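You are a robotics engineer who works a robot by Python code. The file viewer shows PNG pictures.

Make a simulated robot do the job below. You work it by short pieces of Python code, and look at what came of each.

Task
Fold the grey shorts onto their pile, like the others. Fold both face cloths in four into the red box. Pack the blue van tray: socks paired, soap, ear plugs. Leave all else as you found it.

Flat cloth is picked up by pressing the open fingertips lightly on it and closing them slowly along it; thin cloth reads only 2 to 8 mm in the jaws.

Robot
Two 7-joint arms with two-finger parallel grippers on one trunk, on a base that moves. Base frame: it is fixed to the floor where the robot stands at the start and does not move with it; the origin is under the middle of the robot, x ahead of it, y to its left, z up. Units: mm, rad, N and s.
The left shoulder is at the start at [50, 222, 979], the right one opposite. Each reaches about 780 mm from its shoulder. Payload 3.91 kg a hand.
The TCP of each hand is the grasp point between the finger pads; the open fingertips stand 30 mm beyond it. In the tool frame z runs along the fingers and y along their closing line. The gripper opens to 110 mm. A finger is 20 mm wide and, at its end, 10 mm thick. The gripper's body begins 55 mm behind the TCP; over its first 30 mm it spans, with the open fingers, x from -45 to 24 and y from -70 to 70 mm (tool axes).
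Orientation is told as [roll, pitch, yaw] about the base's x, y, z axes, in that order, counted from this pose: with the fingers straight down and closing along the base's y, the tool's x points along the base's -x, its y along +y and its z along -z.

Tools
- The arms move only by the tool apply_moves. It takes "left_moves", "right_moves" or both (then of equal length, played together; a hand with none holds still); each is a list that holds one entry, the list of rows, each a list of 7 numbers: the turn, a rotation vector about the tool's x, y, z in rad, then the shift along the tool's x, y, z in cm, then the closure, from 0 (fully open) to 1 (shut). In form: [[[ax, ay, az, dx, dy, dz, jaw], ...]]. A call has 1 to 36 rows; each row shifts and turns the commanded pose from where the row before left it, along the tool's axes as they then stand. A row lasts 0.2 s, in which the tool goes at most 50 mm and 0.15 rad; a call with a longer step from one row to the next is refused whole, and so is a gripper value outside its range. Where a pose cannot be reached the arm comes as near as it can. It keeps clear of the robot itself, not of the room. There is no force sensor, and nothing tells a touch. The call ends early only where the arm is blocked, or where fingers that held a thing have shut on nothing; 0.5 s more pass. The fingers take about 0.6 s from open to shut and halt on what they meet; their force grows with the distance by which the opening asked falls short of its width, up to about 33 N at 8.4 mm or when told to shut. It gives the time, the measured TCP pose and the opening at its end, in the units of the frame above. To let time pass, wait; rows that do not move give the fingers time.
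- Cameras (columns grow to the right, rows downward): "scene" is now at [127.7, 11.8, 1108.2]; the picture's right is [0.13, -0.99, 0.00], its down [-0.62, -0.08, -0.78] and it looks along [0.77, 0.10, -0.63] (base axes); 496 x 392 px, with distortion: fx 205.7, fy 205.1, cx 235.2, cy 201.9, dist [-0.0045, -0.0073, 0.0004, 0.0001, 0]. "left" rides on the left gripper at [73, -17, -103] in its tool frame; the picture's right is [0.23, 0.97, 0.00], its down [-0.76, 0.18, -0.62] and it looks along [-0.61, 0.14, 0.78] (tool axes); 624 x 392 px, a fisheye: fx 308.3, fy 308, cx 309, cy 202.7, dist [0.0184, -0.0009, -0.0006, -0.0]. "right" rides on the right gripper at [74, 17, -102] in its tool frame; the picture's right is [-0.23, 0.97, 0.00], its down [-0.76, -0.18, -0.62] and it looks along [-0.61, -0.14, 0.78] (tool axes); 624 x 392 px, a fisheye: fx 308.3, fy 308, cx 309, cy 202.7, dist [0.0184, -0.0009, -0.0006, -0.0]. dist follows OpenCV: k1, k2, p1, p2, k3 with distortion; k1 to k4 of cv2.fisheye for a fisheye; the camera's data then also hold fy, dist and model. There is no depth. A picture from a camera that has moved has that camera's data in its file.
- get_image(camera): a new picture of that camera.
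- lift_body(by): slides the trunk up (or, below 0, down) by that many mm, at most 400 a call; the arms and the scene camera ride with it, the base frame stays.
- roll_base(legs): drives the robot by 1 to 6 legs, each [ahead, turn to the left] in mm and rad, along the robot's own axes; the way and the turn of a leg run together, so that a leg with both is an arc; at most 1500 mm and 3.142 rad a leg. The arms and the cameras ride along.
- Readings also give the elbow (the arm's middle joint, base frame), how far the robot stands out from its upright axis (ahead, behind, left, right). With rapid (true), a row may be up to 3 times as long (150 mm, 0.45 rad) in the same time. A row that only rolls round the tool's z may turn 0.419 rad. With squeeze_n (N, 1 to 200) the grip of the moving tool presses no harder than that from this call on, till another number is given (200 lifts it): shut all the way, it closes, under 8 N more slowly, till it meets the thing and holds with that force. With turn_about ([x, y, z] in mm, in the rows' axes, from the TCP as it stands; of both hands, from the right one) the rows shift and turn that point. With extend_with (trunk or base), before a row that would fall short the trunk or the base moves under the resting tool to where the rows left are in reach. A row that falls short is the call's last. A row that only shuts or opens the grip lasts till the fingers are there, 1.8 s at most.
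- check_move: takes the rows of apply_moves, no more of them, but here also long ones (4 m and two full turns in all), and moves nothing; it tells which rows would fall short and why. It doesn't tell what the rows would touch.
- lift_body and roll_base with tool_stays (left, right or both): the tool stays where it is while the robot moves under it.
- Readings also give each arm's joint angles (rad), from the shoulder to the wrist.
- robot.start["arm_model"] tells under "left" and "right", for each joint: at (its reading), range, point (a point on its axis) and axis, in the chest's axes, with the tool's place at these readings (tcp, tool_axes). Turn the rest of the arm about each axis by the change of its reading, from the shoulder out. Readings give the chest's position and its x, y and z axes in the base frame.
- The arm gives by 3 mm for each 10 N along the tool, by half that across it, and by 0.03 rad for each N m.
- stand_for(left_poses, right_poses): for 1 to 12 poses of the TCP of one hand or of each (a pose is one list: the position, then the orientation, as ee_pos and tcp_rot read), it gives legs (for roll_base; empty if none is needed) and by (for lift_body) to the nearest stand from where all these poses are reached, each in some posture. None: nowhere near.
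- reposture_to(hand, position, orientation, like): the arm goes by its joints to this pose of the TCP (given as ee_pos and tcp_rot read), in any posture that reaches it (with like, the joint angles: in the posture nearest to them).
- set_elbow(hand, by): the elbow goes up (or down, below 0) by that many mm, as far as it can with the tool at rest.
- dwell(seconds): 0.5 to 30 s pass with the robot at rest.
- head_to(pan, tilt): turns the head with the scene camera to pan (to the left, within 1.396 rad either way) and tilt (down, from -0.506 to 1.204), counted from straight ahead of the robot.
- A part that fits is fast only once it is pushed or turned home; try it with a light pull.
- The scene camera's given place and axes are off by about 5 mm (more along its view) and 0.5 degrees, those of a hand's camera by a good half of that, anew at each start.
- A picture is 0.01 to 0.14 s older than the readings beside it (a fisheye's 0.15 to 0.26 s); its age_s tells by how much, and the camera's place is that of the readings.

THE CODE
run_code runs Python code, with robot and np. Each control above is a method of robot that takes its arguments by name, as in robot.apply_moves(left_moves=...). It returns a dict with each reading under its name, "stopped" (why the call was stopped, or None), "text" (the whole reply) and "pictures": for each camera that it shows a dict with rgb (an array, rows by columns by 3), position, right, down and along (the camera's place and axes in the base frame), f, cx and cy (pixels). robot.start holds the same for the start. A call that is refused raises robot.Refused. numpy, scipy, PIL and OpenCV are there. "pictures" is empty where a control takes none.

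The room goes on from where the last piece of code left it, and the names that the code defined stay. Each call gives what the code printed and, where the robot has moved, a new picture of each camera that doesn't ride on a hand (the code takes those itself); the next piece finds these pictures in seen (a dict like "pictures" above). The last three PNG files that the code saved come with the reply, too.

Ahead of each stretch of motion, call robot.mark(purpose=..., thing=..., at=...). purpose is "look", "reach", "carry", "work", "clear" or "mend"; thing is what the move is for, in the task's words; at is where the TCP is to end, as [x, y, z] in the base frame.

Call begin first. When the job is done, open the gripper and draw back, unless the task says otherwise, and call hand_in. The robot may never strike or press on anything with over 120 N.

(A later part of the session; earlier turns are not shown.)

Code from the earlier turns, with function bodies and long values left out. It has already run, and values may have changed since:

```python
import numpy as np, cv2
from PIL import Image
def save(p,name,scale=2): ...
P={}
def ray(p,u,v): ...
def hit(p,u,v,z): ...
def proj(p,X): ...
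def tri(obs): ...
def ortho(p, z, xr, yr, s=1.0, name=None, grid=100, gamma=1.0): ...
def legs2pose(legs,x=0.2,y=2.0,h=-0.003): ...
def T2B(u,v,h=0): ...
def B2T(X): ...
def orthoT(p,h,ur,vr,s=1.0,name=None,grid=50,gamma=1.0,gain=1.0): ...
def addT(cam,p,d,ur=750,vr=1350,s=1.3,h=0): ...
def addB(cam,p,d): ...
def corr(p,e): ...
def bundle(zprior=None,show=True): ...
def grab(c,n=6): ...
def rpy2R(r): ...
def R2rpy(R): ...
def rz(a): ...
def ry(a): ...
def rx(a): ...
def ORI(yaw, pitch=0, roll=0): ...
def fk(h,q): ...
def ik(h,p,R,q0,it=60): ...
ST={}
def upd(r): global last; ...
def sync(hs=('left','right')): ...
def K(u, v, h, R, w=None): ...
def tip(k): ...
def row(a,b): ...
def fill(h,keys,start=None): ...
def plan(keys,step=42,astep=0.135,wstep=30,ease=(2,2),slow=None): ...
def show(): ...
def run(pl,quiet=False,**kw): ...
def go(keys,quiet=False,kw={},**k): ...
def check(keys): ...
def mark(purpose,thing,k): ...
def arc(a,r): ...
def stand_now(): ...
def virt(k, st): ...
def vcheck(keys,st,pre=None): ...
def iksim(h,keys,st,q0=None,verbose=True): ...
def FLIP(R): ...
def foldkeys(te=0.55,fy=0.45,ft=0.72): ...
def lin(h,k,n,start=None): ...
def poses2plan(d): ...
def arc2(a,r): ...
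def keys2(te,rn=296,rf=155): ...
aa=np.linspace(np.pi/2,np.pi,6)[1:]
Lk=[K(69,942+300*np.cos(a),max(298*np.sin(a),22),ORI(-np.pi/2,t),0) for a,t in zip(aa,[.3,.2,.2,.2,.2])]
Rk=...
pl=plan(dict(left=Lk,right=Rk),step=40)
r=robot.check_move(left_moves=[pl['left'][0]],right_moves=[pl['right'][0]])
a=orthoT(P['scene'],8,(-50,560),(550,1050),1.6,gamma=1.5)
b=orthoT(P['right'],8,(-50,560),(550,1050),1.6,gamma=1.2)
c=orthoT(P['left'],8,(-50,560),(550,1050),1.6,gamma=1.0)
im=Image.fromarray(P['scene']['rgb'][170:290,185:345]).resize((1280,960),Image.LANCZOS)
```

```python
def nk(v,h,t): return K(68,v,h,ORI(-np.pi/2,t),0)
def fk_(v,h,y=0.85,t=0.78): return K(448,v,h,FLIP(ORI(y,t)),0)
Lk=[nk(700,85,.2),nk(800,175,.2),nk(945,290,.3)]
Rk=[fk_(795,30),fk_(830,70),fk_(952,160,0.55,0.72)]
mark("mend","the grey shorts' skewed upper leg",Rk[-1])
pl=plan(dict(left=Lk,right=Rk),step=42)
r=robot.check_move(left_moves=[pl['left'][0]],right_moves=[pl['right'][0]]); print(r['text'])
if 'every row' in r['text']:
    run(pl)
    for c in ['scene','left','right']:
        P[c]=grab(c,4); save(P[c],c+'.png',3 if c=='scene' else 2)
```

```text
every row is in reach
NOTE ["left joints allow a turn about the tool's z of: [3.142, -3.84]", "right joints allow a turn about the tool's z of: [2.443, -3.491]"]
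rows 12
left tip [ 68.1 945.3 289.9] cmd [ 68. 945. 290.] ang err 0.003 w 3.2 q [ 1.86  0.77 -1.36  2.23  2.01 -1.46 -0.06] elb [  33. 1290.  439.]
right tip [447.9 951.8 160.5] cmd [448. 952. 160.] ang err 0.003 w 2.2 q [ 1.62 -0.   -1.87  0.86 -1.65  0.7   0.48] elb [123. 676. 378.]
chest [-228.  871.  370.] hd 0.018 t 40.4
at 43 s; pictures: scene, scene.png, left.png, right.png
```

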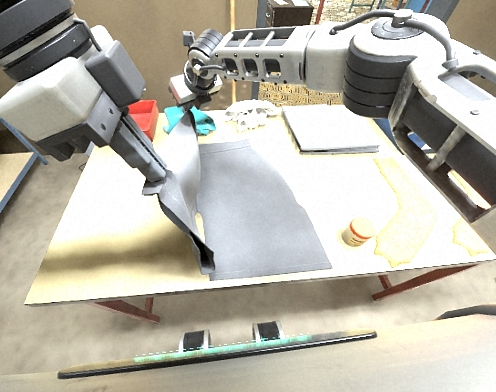

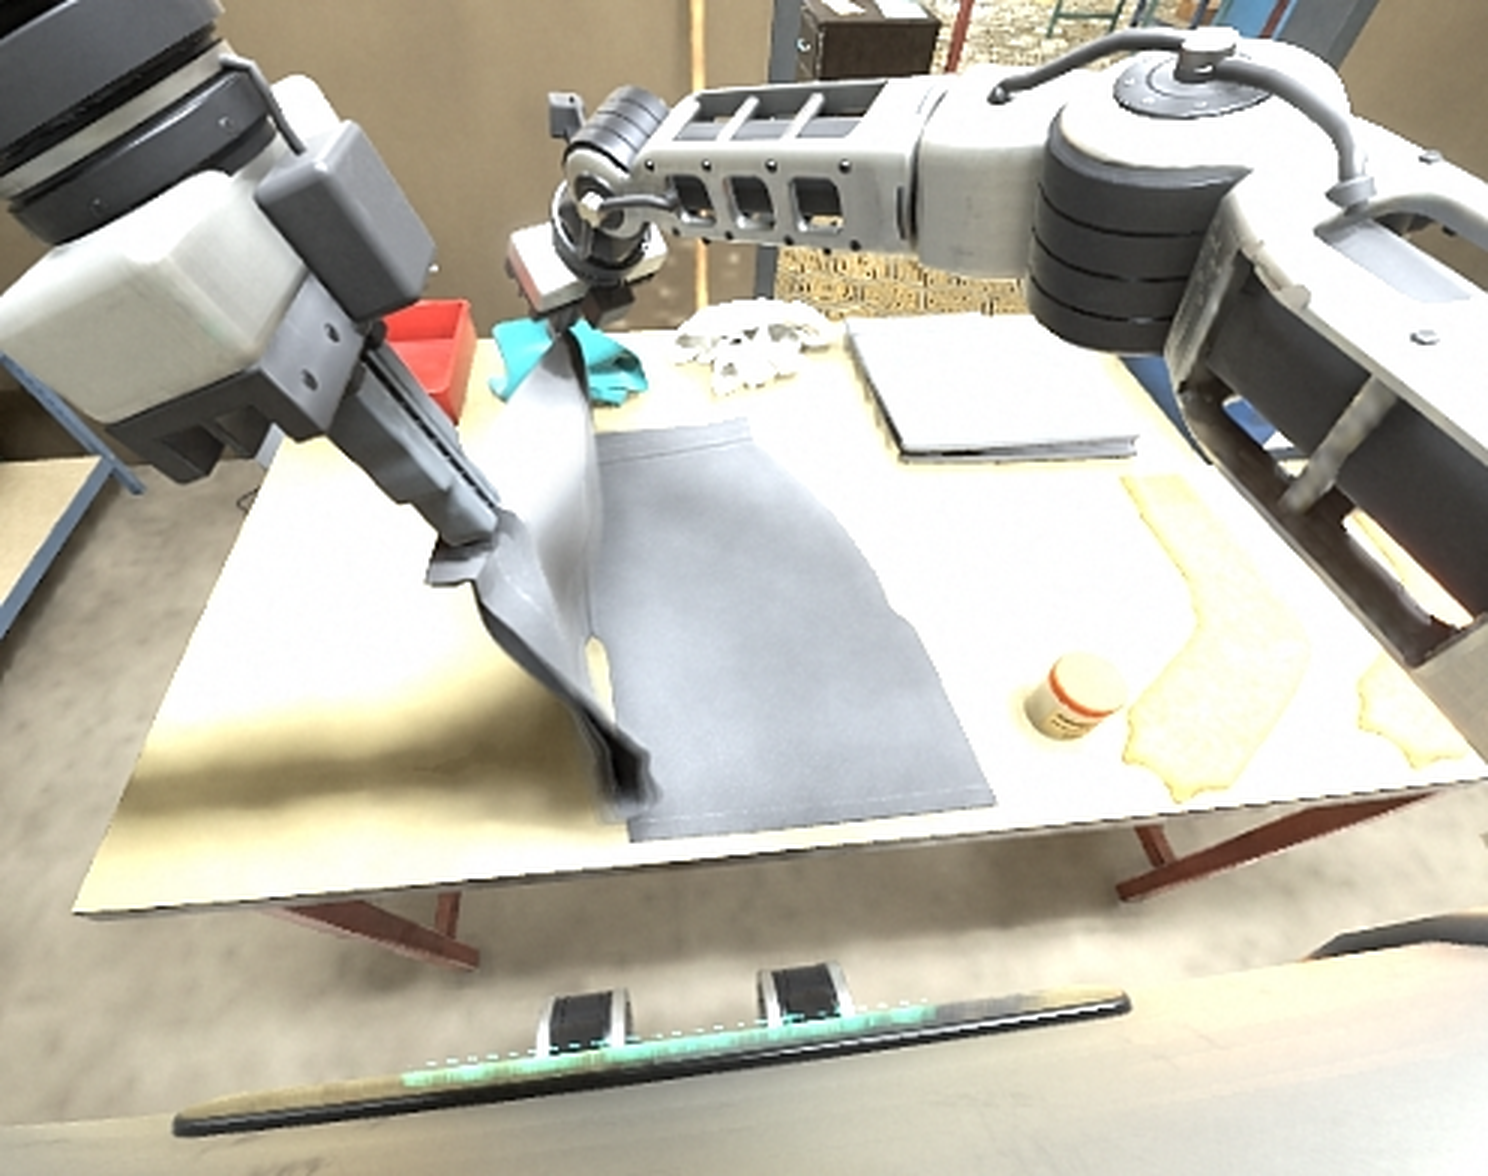

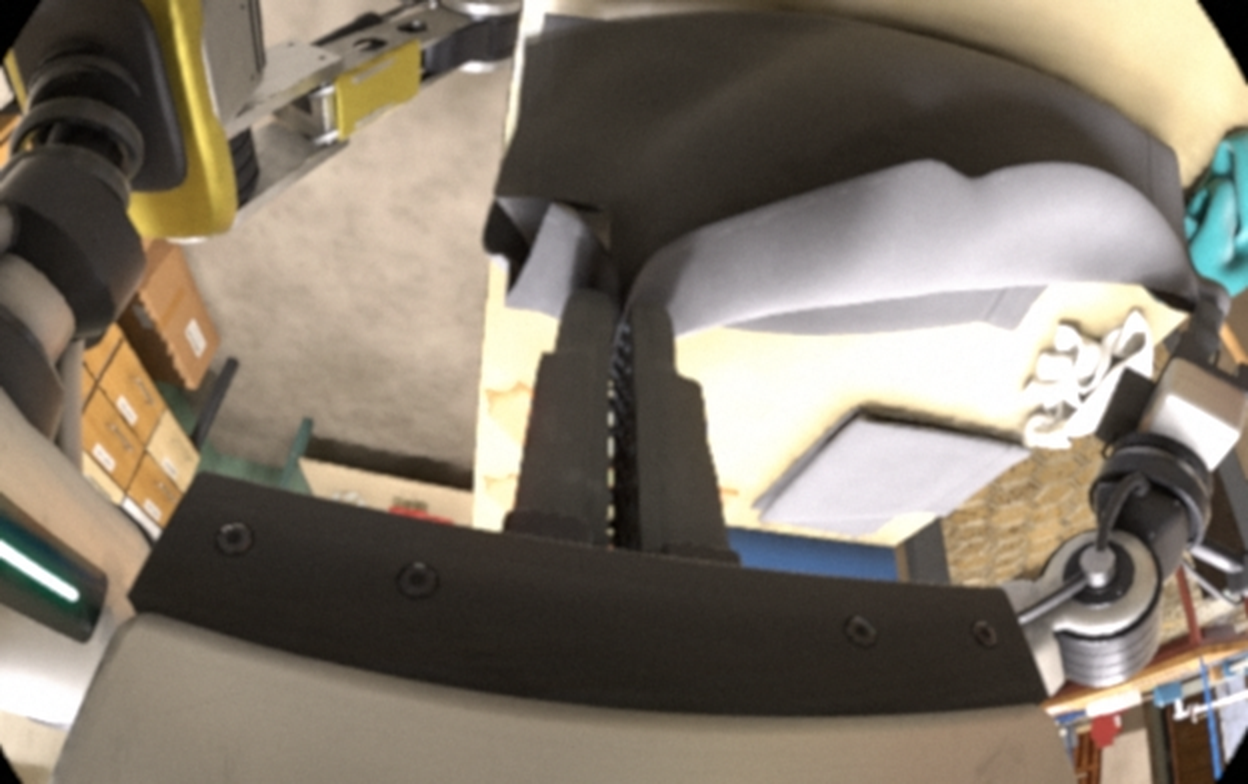

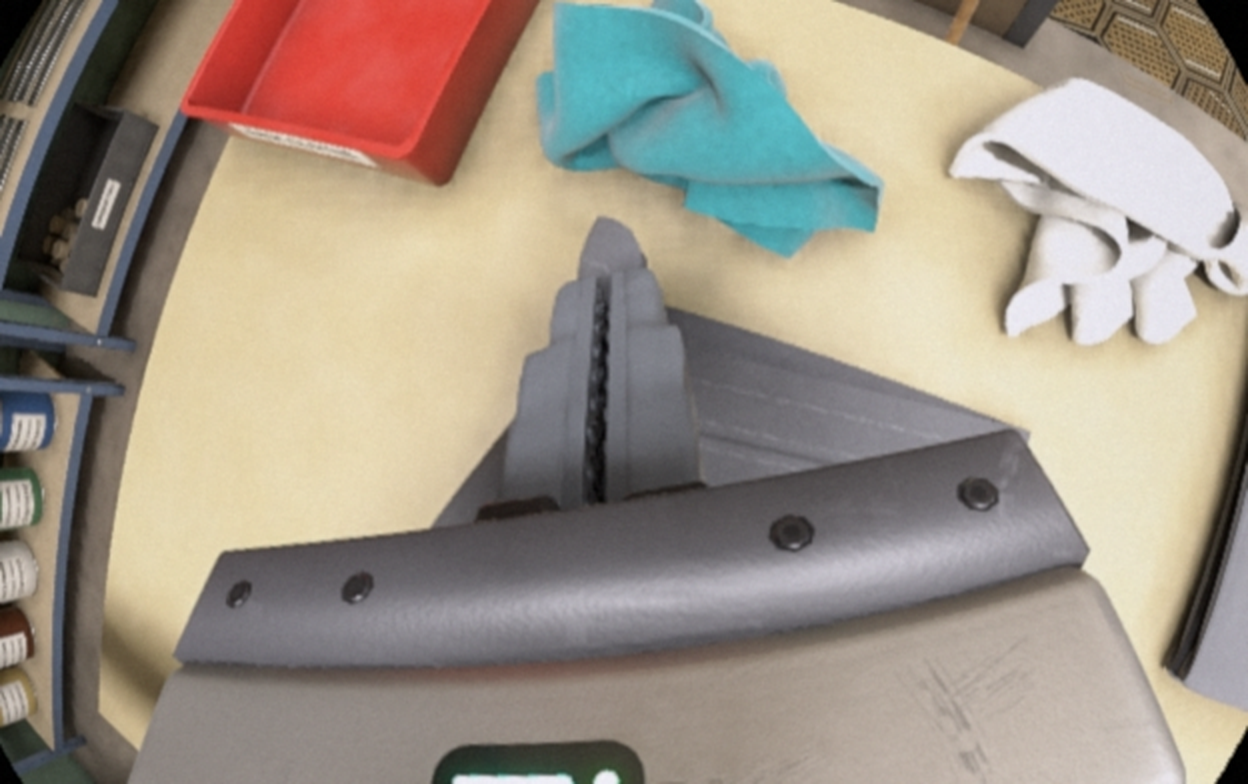

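```python
Lk=[nk(944,270,.3),nk(880,208,.25),nk(815,145,.2),nk(750,82,.2),nk(690,28,.2),nk(672,16,.2)]
Rk=[fk_(950,146,0.55,0.72),fk_(885,85,0.7,0.76),fk_(820,28),fk_(795,18),fk_(788,16),fk_(786,15)]
mark("work","fold the grey shorts leg over leg",Rk[-1])
pl=plan(dict(left=Lk,right=Rk),step=32)
r=robot.check_move(left_moves=[pl['left'][0]],right_moves=[pl['right'][0]]); print(r['text'])
def look(n=4):
    for c in ['scene','left','right']: P[c]=grab(c,n)
if 'every row' in r['text']:
    run(pl); look()
    save(P['left'],'left.png'); save(P['right'],'right.png')
    orthoT(P['scene'],8,(-50,560),(550,1050),1.6,'o1.png',gamma=1.5)
```

```text
every row is in reach
NOTE ["left joints allow a turn about the tool's z of: [3.142, -3.316]", "right joints allow a turn about the tool's z of: [4.363, -2.269]"]
rows 15
left tip [ 68.4 672.9  16.6] cmd [ 68. 672.  16.] ang err 0.004 w 3.2 q [ 1.38 -0.3  -1.87  1.4   1.39 -1.11  0.17] elb [ 92. 992. 310.]
right tip [448.1 786.1  14.7] cmd [448. 786.  15.] ang err 0.005 w 2.2 q [ 1.19  0.36 -1.53  0.78 -1.24  0.57 -0.74] elb [ 92. 567. 264.]
chest [-228.  872.  370.] hd 0.018 t 46.9
at 47 s; pictures: scene, left.png, right.png, o1.png
```

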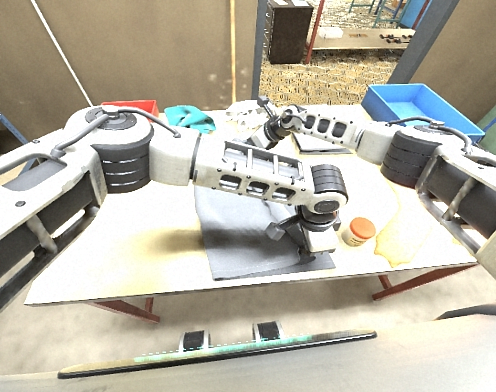

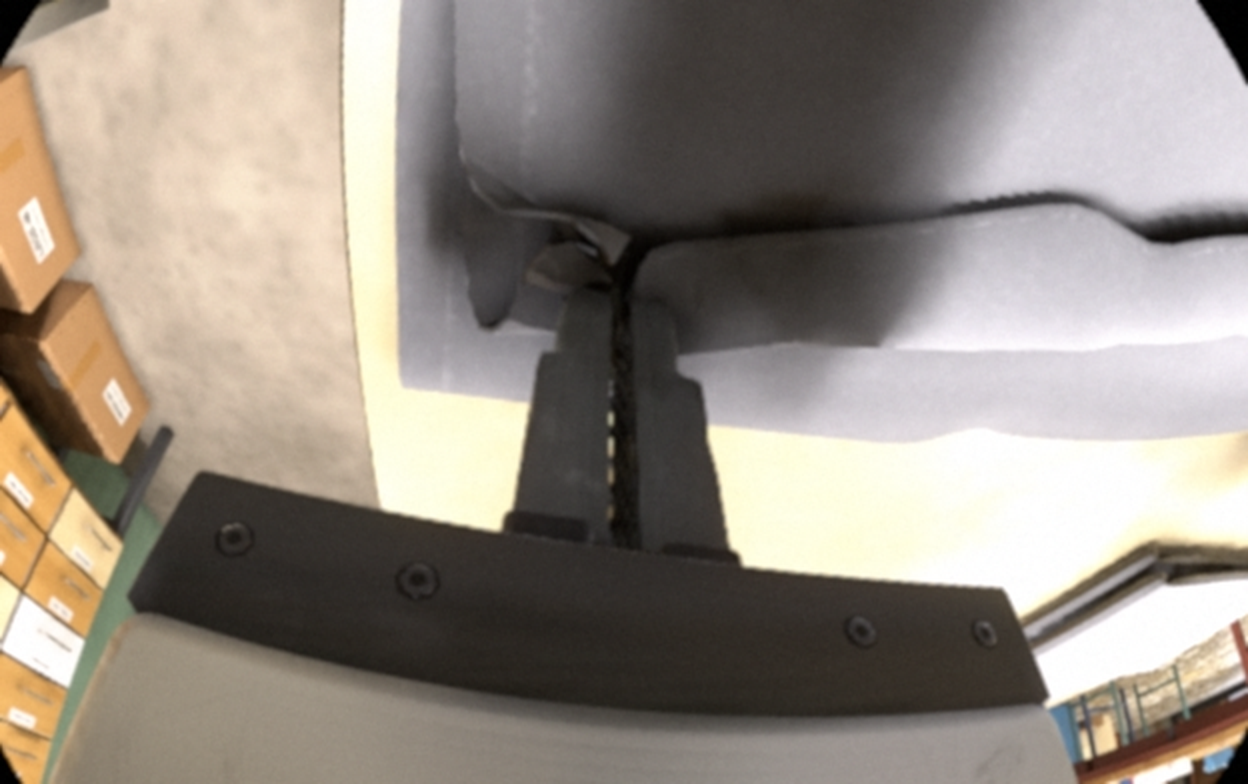

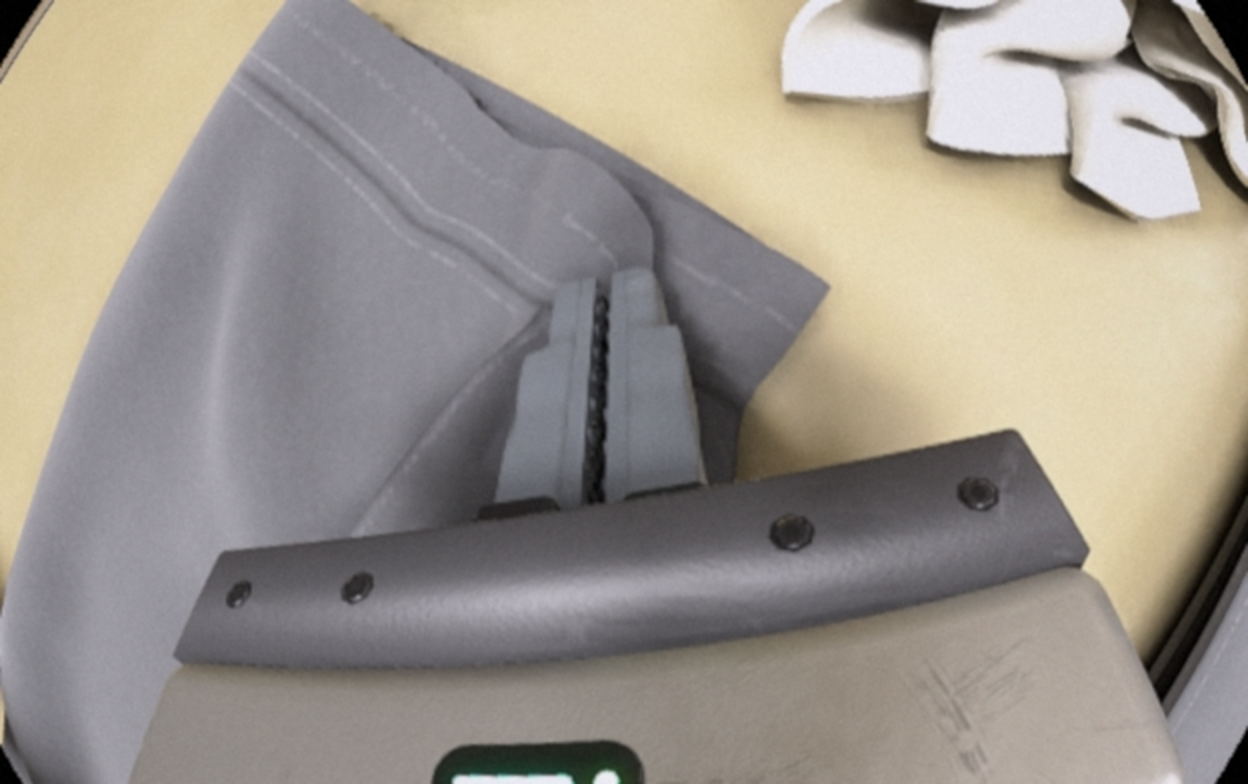

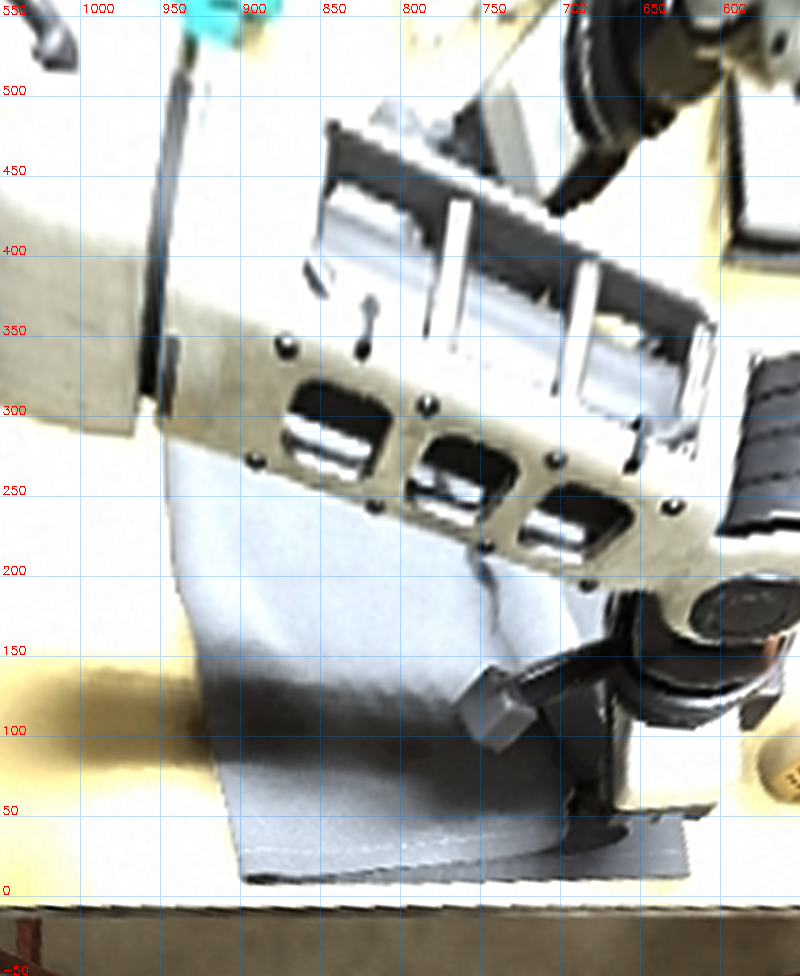

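```python
RLn=ORI(-np.pi/2,0.25)
Lk=[K(64,662,15,RLn,22),K(58,640,14,RLn,40),K(56,618,22,RLn,46),K(70,660,90,ORI(-np.pi/2+0.1,0.25),60),K(170,950,170,ORI(-np.pi/2+0.1,0.1),70)]
Rk=[K(450,776,16,FLIP(ORI(0.85,.78)),20),K(452,756,16,FLIP(ORI(0.85,.78)),34),K(452,738,24,FLIP(ORI(0.85,.78)),40),K(430,725,90,FLIP(ORI(0.7,.65)),55),K(310,720,200,FLIP(ORI(0.3,.25)),70)]
mark("clear","the grey shorts",Rk[-1])
pl=plan(dict(left=Lk,right=Rk),step=42,slow=[1.5,1.5,1.5,1,1])
r=robot.check_move(left_moves=[pl['left'][0]],right_moves=[pl['right'][0]]); print(r['text'])
if 'every row' in r['text']:
    run(pl); look()
    save(P['scene'],'scene.png',3); save(P['right'],'right.png')
    a=orthoT(P['scene'],8,(-50,560),(550,1050),1.6,gamma=1.5); b=orthoT(P['right'],8,(-50,560),(550,1050),1.6,gamma=1.2)
    Image.fromarray(np.hstack([a,b])).save('o1.png')
```

```text
every row is in reach
NOTE ["left joints allow a turn about the tool's z of: [2.793, -3.142]", "right joints allow a turn about the tool's z of: [2.269, -3.491]"]
rows 15
left tip [170.2 951.7 169.9] cmd [170. 950. 170.] ang err 0.004 w 70.1 q [ 1.41  0.56 -1.32  1.91  1.52 -1.67 -0.16] elb [  76. 1242.  334.]
right tip [310.7 719.8 200.1] cmd [310. 720. 200.] ang err 0.005 w 69.1 q [ 1.88  0.65 -1.87  1.6  -1.48  1.25  0.65] elb [ 67. 489. 440.]
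chest [-228.  871.  370.] hd 0.018 t 50.5
at 50 s; pictures: scene, scene.png, right.png, o1.png
```

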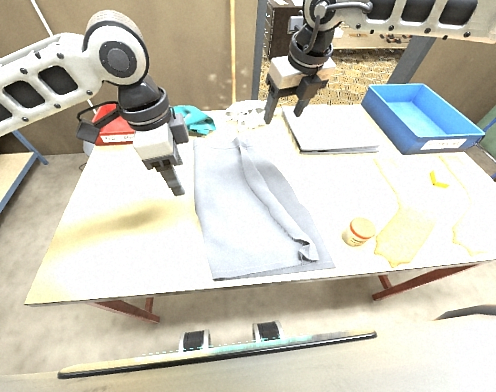

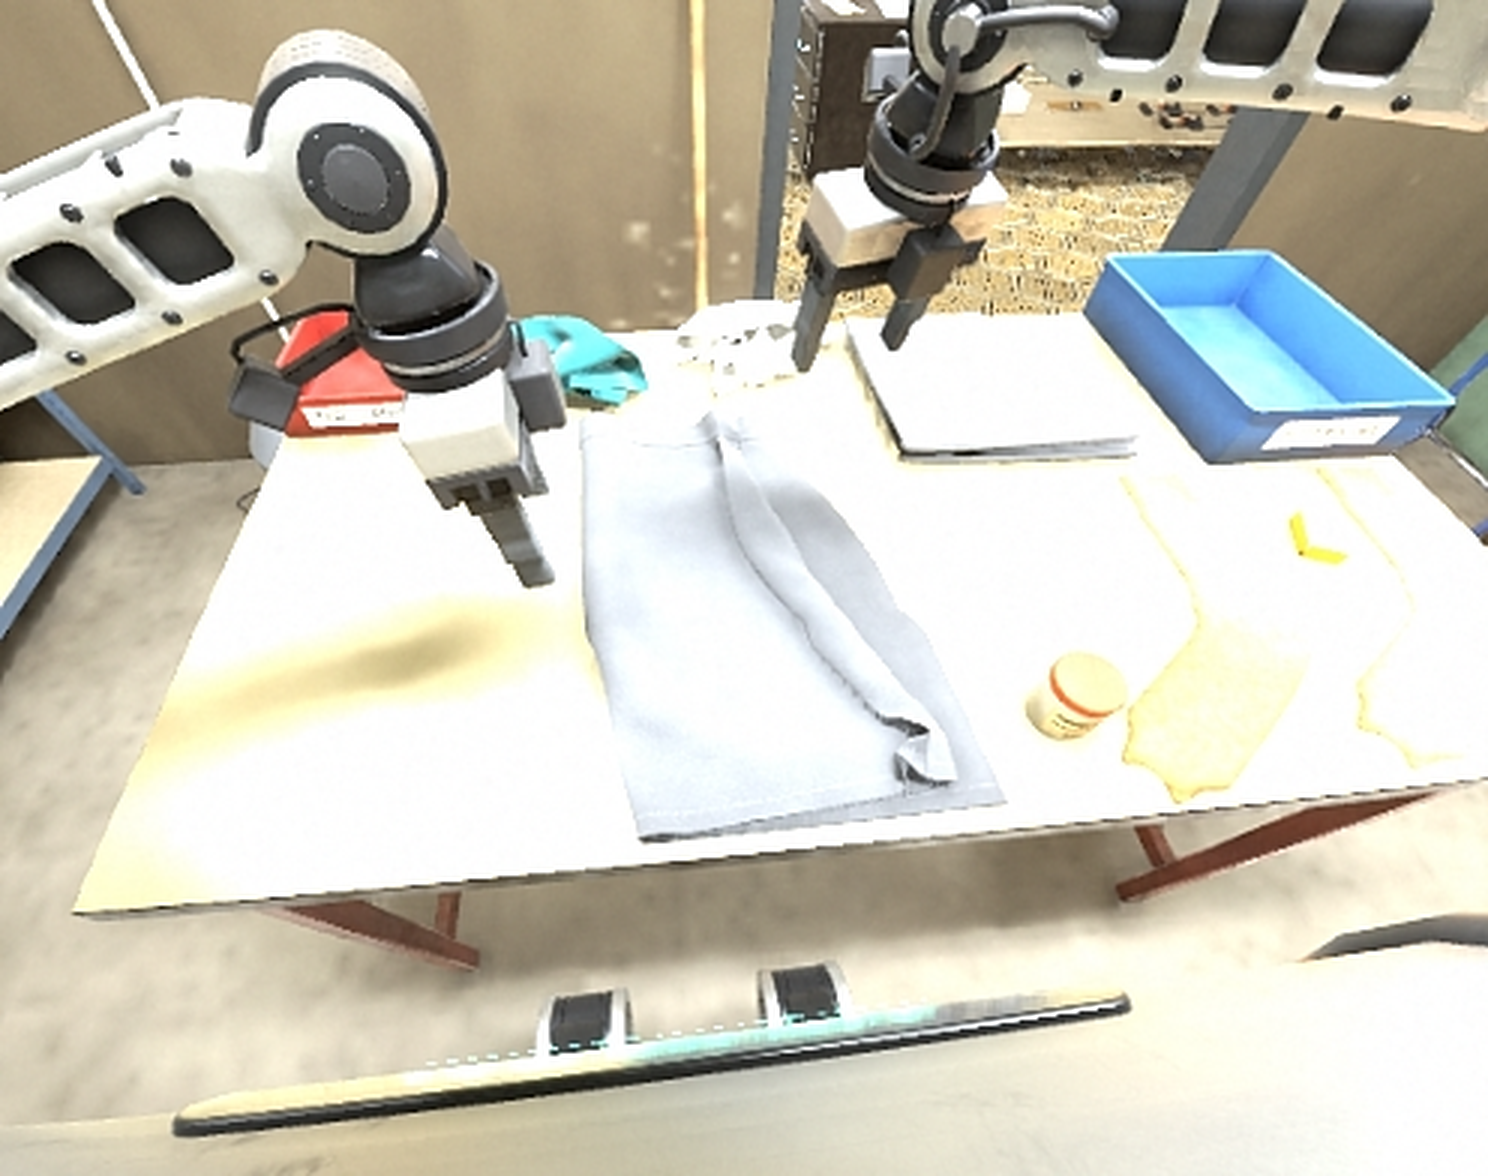

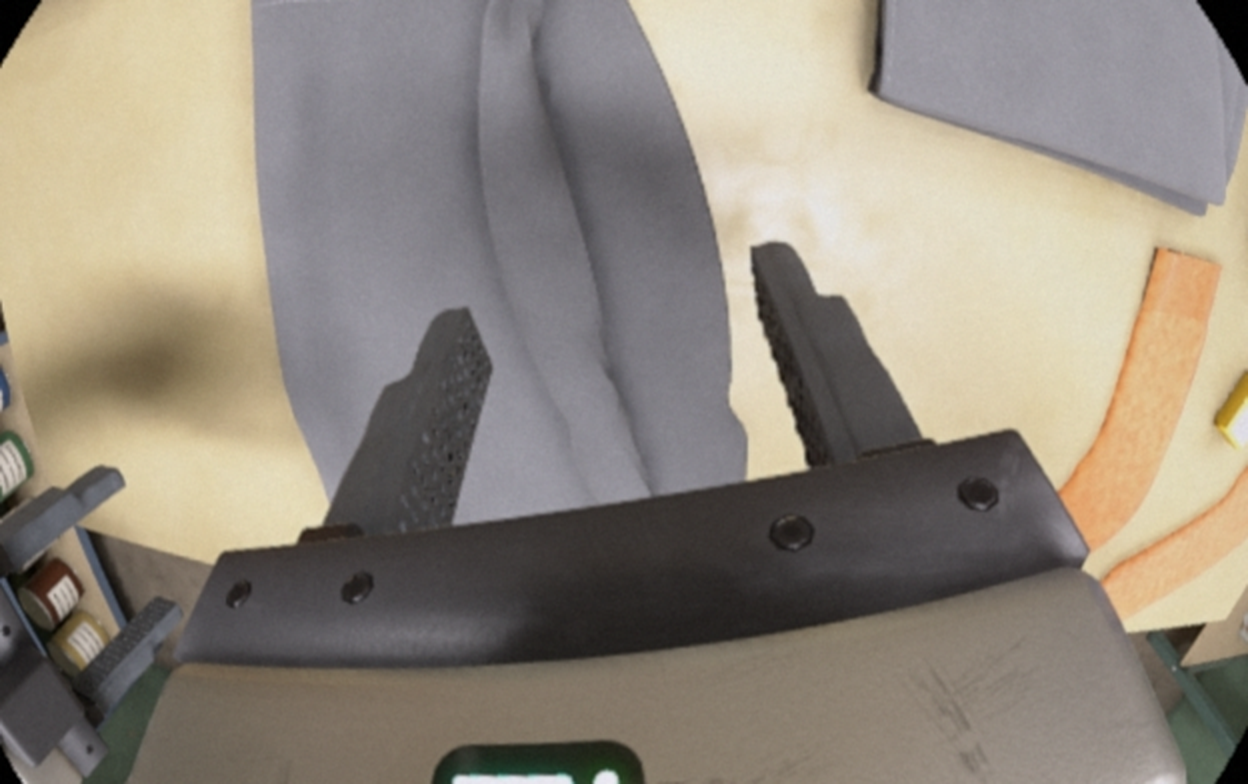

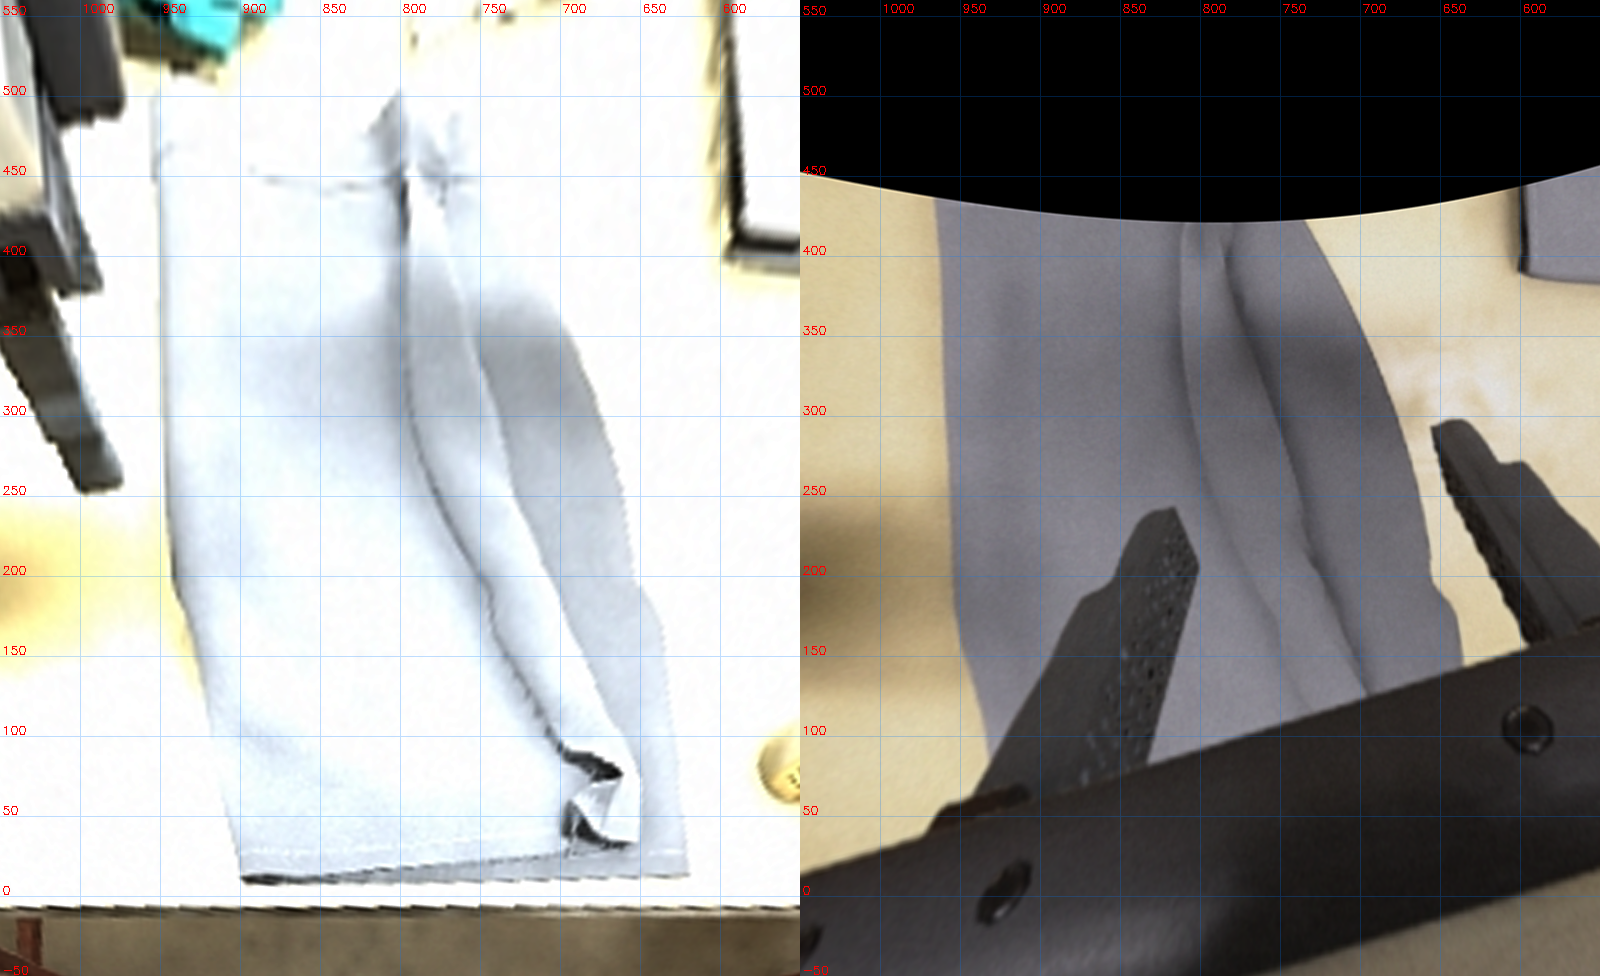

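```python
Rs=ORI(np.pi/2+0.36,-0.3)
Rk=[K(270,800,110,ORI(np.pi/2+0.75,-0.2),105),K(252,835,40,Rs,110),K(257,820,16,Rs),K(280,760,15,Rs),K(310,678,15,Rs),K(310,655,45,Rs),K(250,660,140,ORI(np.pi/2+0.1,0),80)]
mark("work","smooth the grey shorts' turned-back edge",Rk[-3])
pl=plan(dict(right=Rk),step=42,astep=0.148,slow=[1,1,1.5,1.6,1.6,1,1])
r=robot.check_move(right_moves=[pl['right'][0]]); print(r['text'])
def duo(ur,vr,s=1.6,h=8,cams=('scene','right'),name='o1.png'):
    ims=[orthoT(P[c],h,ur,vr,s,gamma=1.8 if c=='scene' else 1.2) for c in cams]
    Image.fromarray(np.hstack(ims)).save(name)
if 'every row' in r['text']:
    run(pl); look()
    save(P['scene'],'scene.png',3); save(P['right'],'right.png'); duo((-50,560),(550,1050))
```

```text
every row is in reach
NOTE ["right joints allow a turn about the tool's z of: [0.698, -5.236]"]
rows 23
left tip [170.1 952.3 169.8] cmd [170. 950. 170.] ang err 0.003 w 70.1 q [ 1.41  0.56 -1.32  1.91  1.52 -1.67 -0.16] elb [  75. 1242.  334.]
right tip [249.8 659.6 140.4] cmd [250. 660. 140.] ang err 0.004 w 80.3 q [ 1.87  0.76 -2.02  1.67 -1.38  1.32  2.33] elb [ 50. 462. 429.]
chest [-228.  871.  370.] hd 0.018 t 55.5
at 56 s; pictures: scene, scene.png, right.png, o1.png
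```

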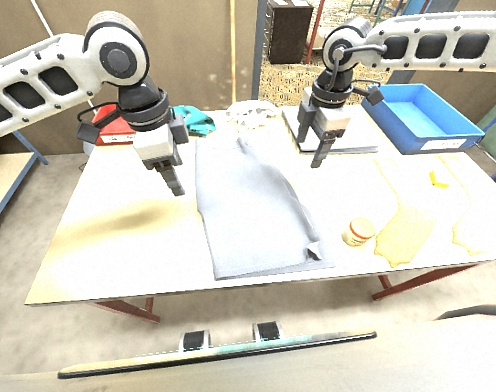

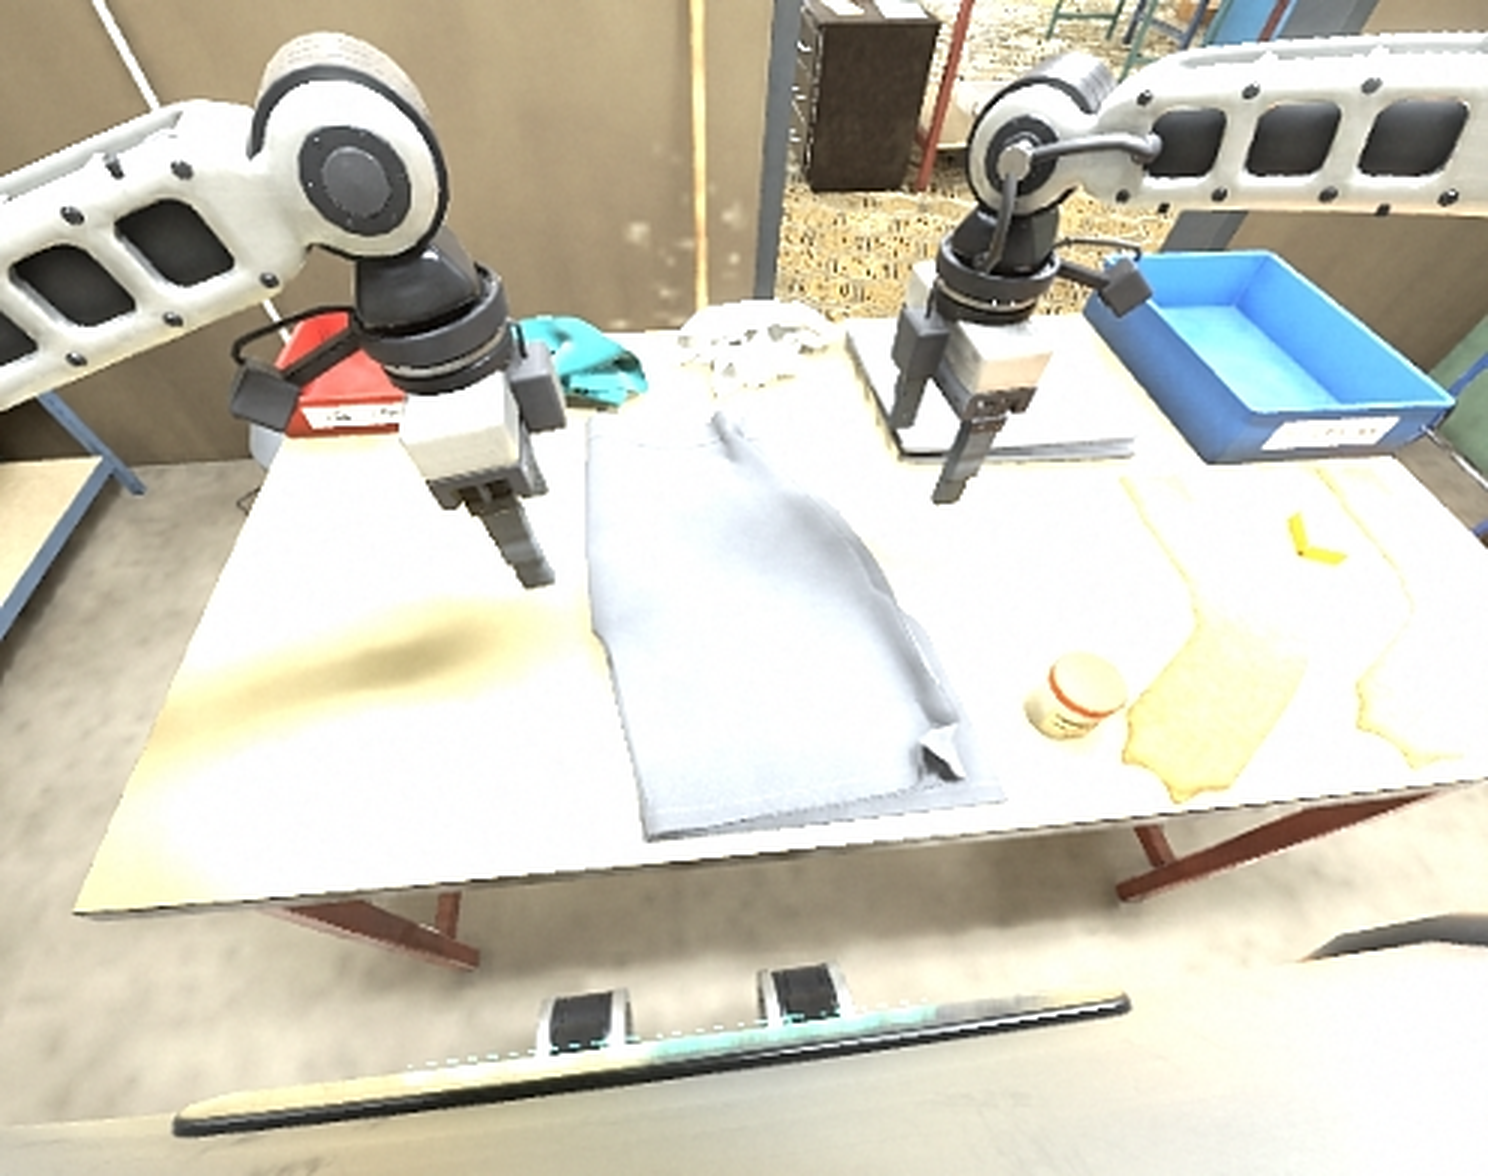

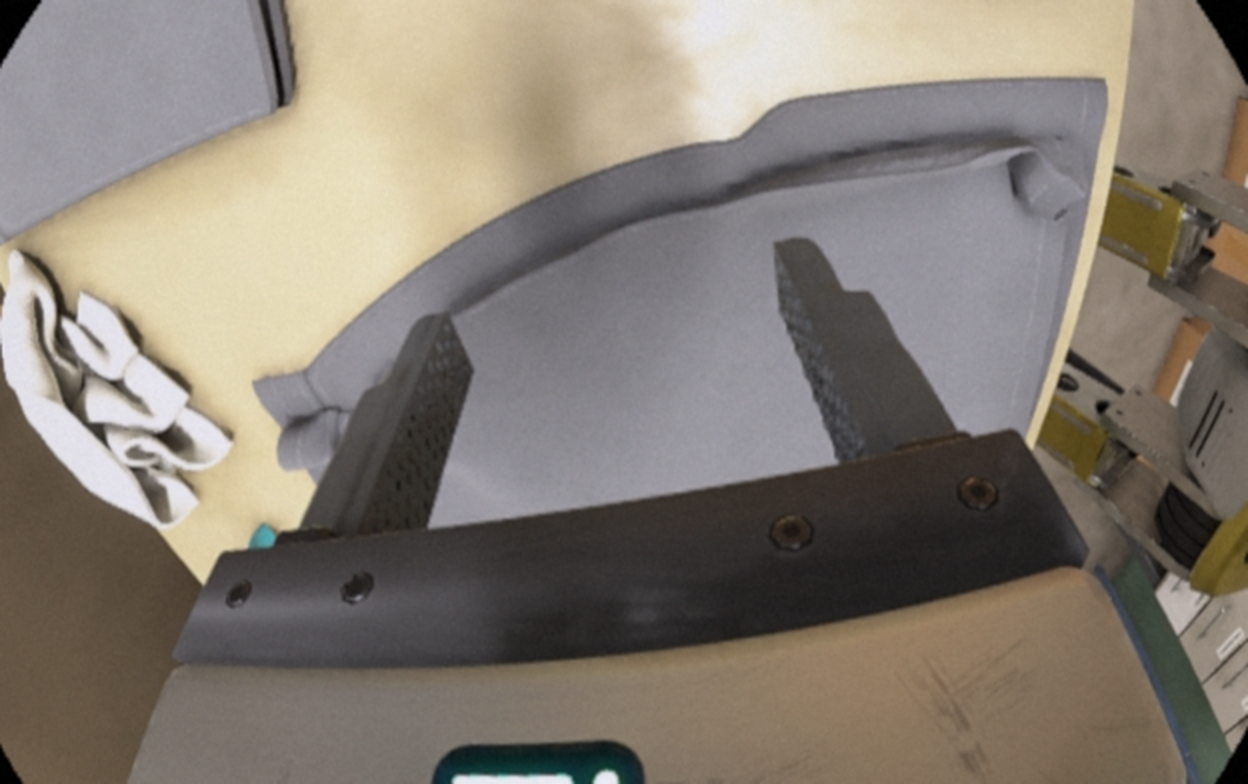

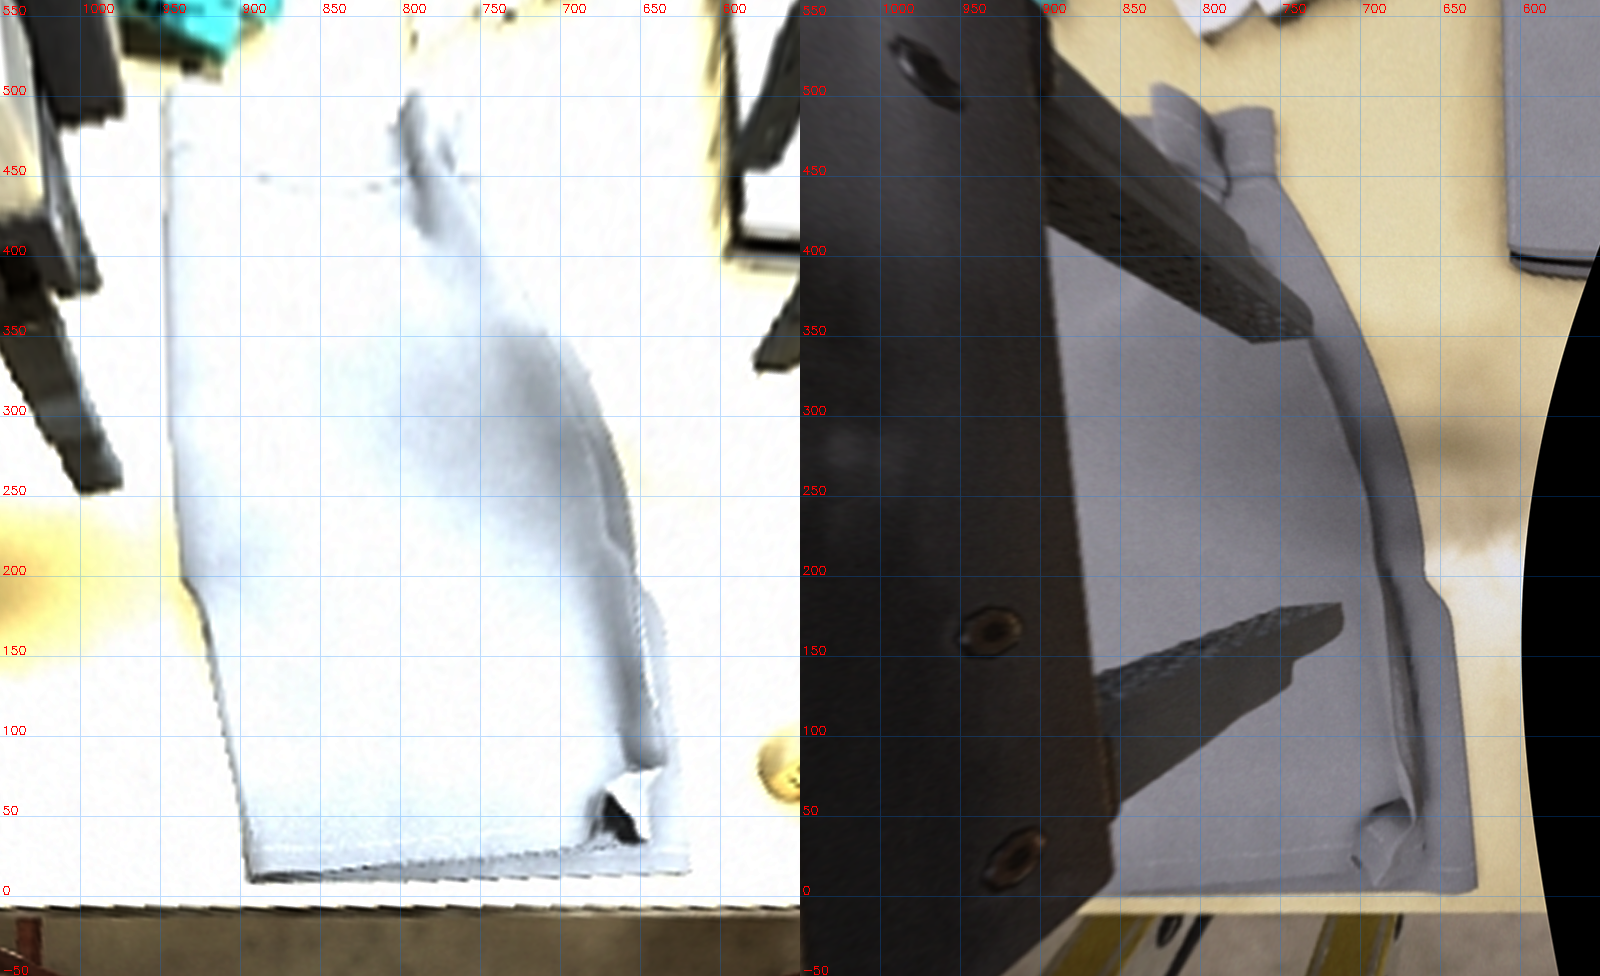

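```python
def toolpts(h,pic,pts,st=None):
    st=st or ST[h]
    return [proj(pic,st['p']+st['R']@np.array(q,float)) for q in pts]
for h in ['left','right']:
    w=ST[h]['w']; pts=[(x,s*w/2,30) for s in(-1,1) for x in(10,-10)]
    im=Image.fromarray(P[h]['rgb']).resize((624*3,392*3),Image.LANCZOS); im=np.array(im)
    for pic,col in((P[h]['raw'],(255,0,0)),(P[h],(0,255,0))):
        for uv in toolpts(h,pic,pts): cv2.circle(im,(int((uv[0]+.5)*3),int((uv[1]+.5)*3)),3,col,-1)
    Image.fromarray(im[280:700,560:1360]).resize((1600,840),Image.LANCZOS).save(h+'.png')
```

```text
at 56 s; pictures: left.png, right.png
```

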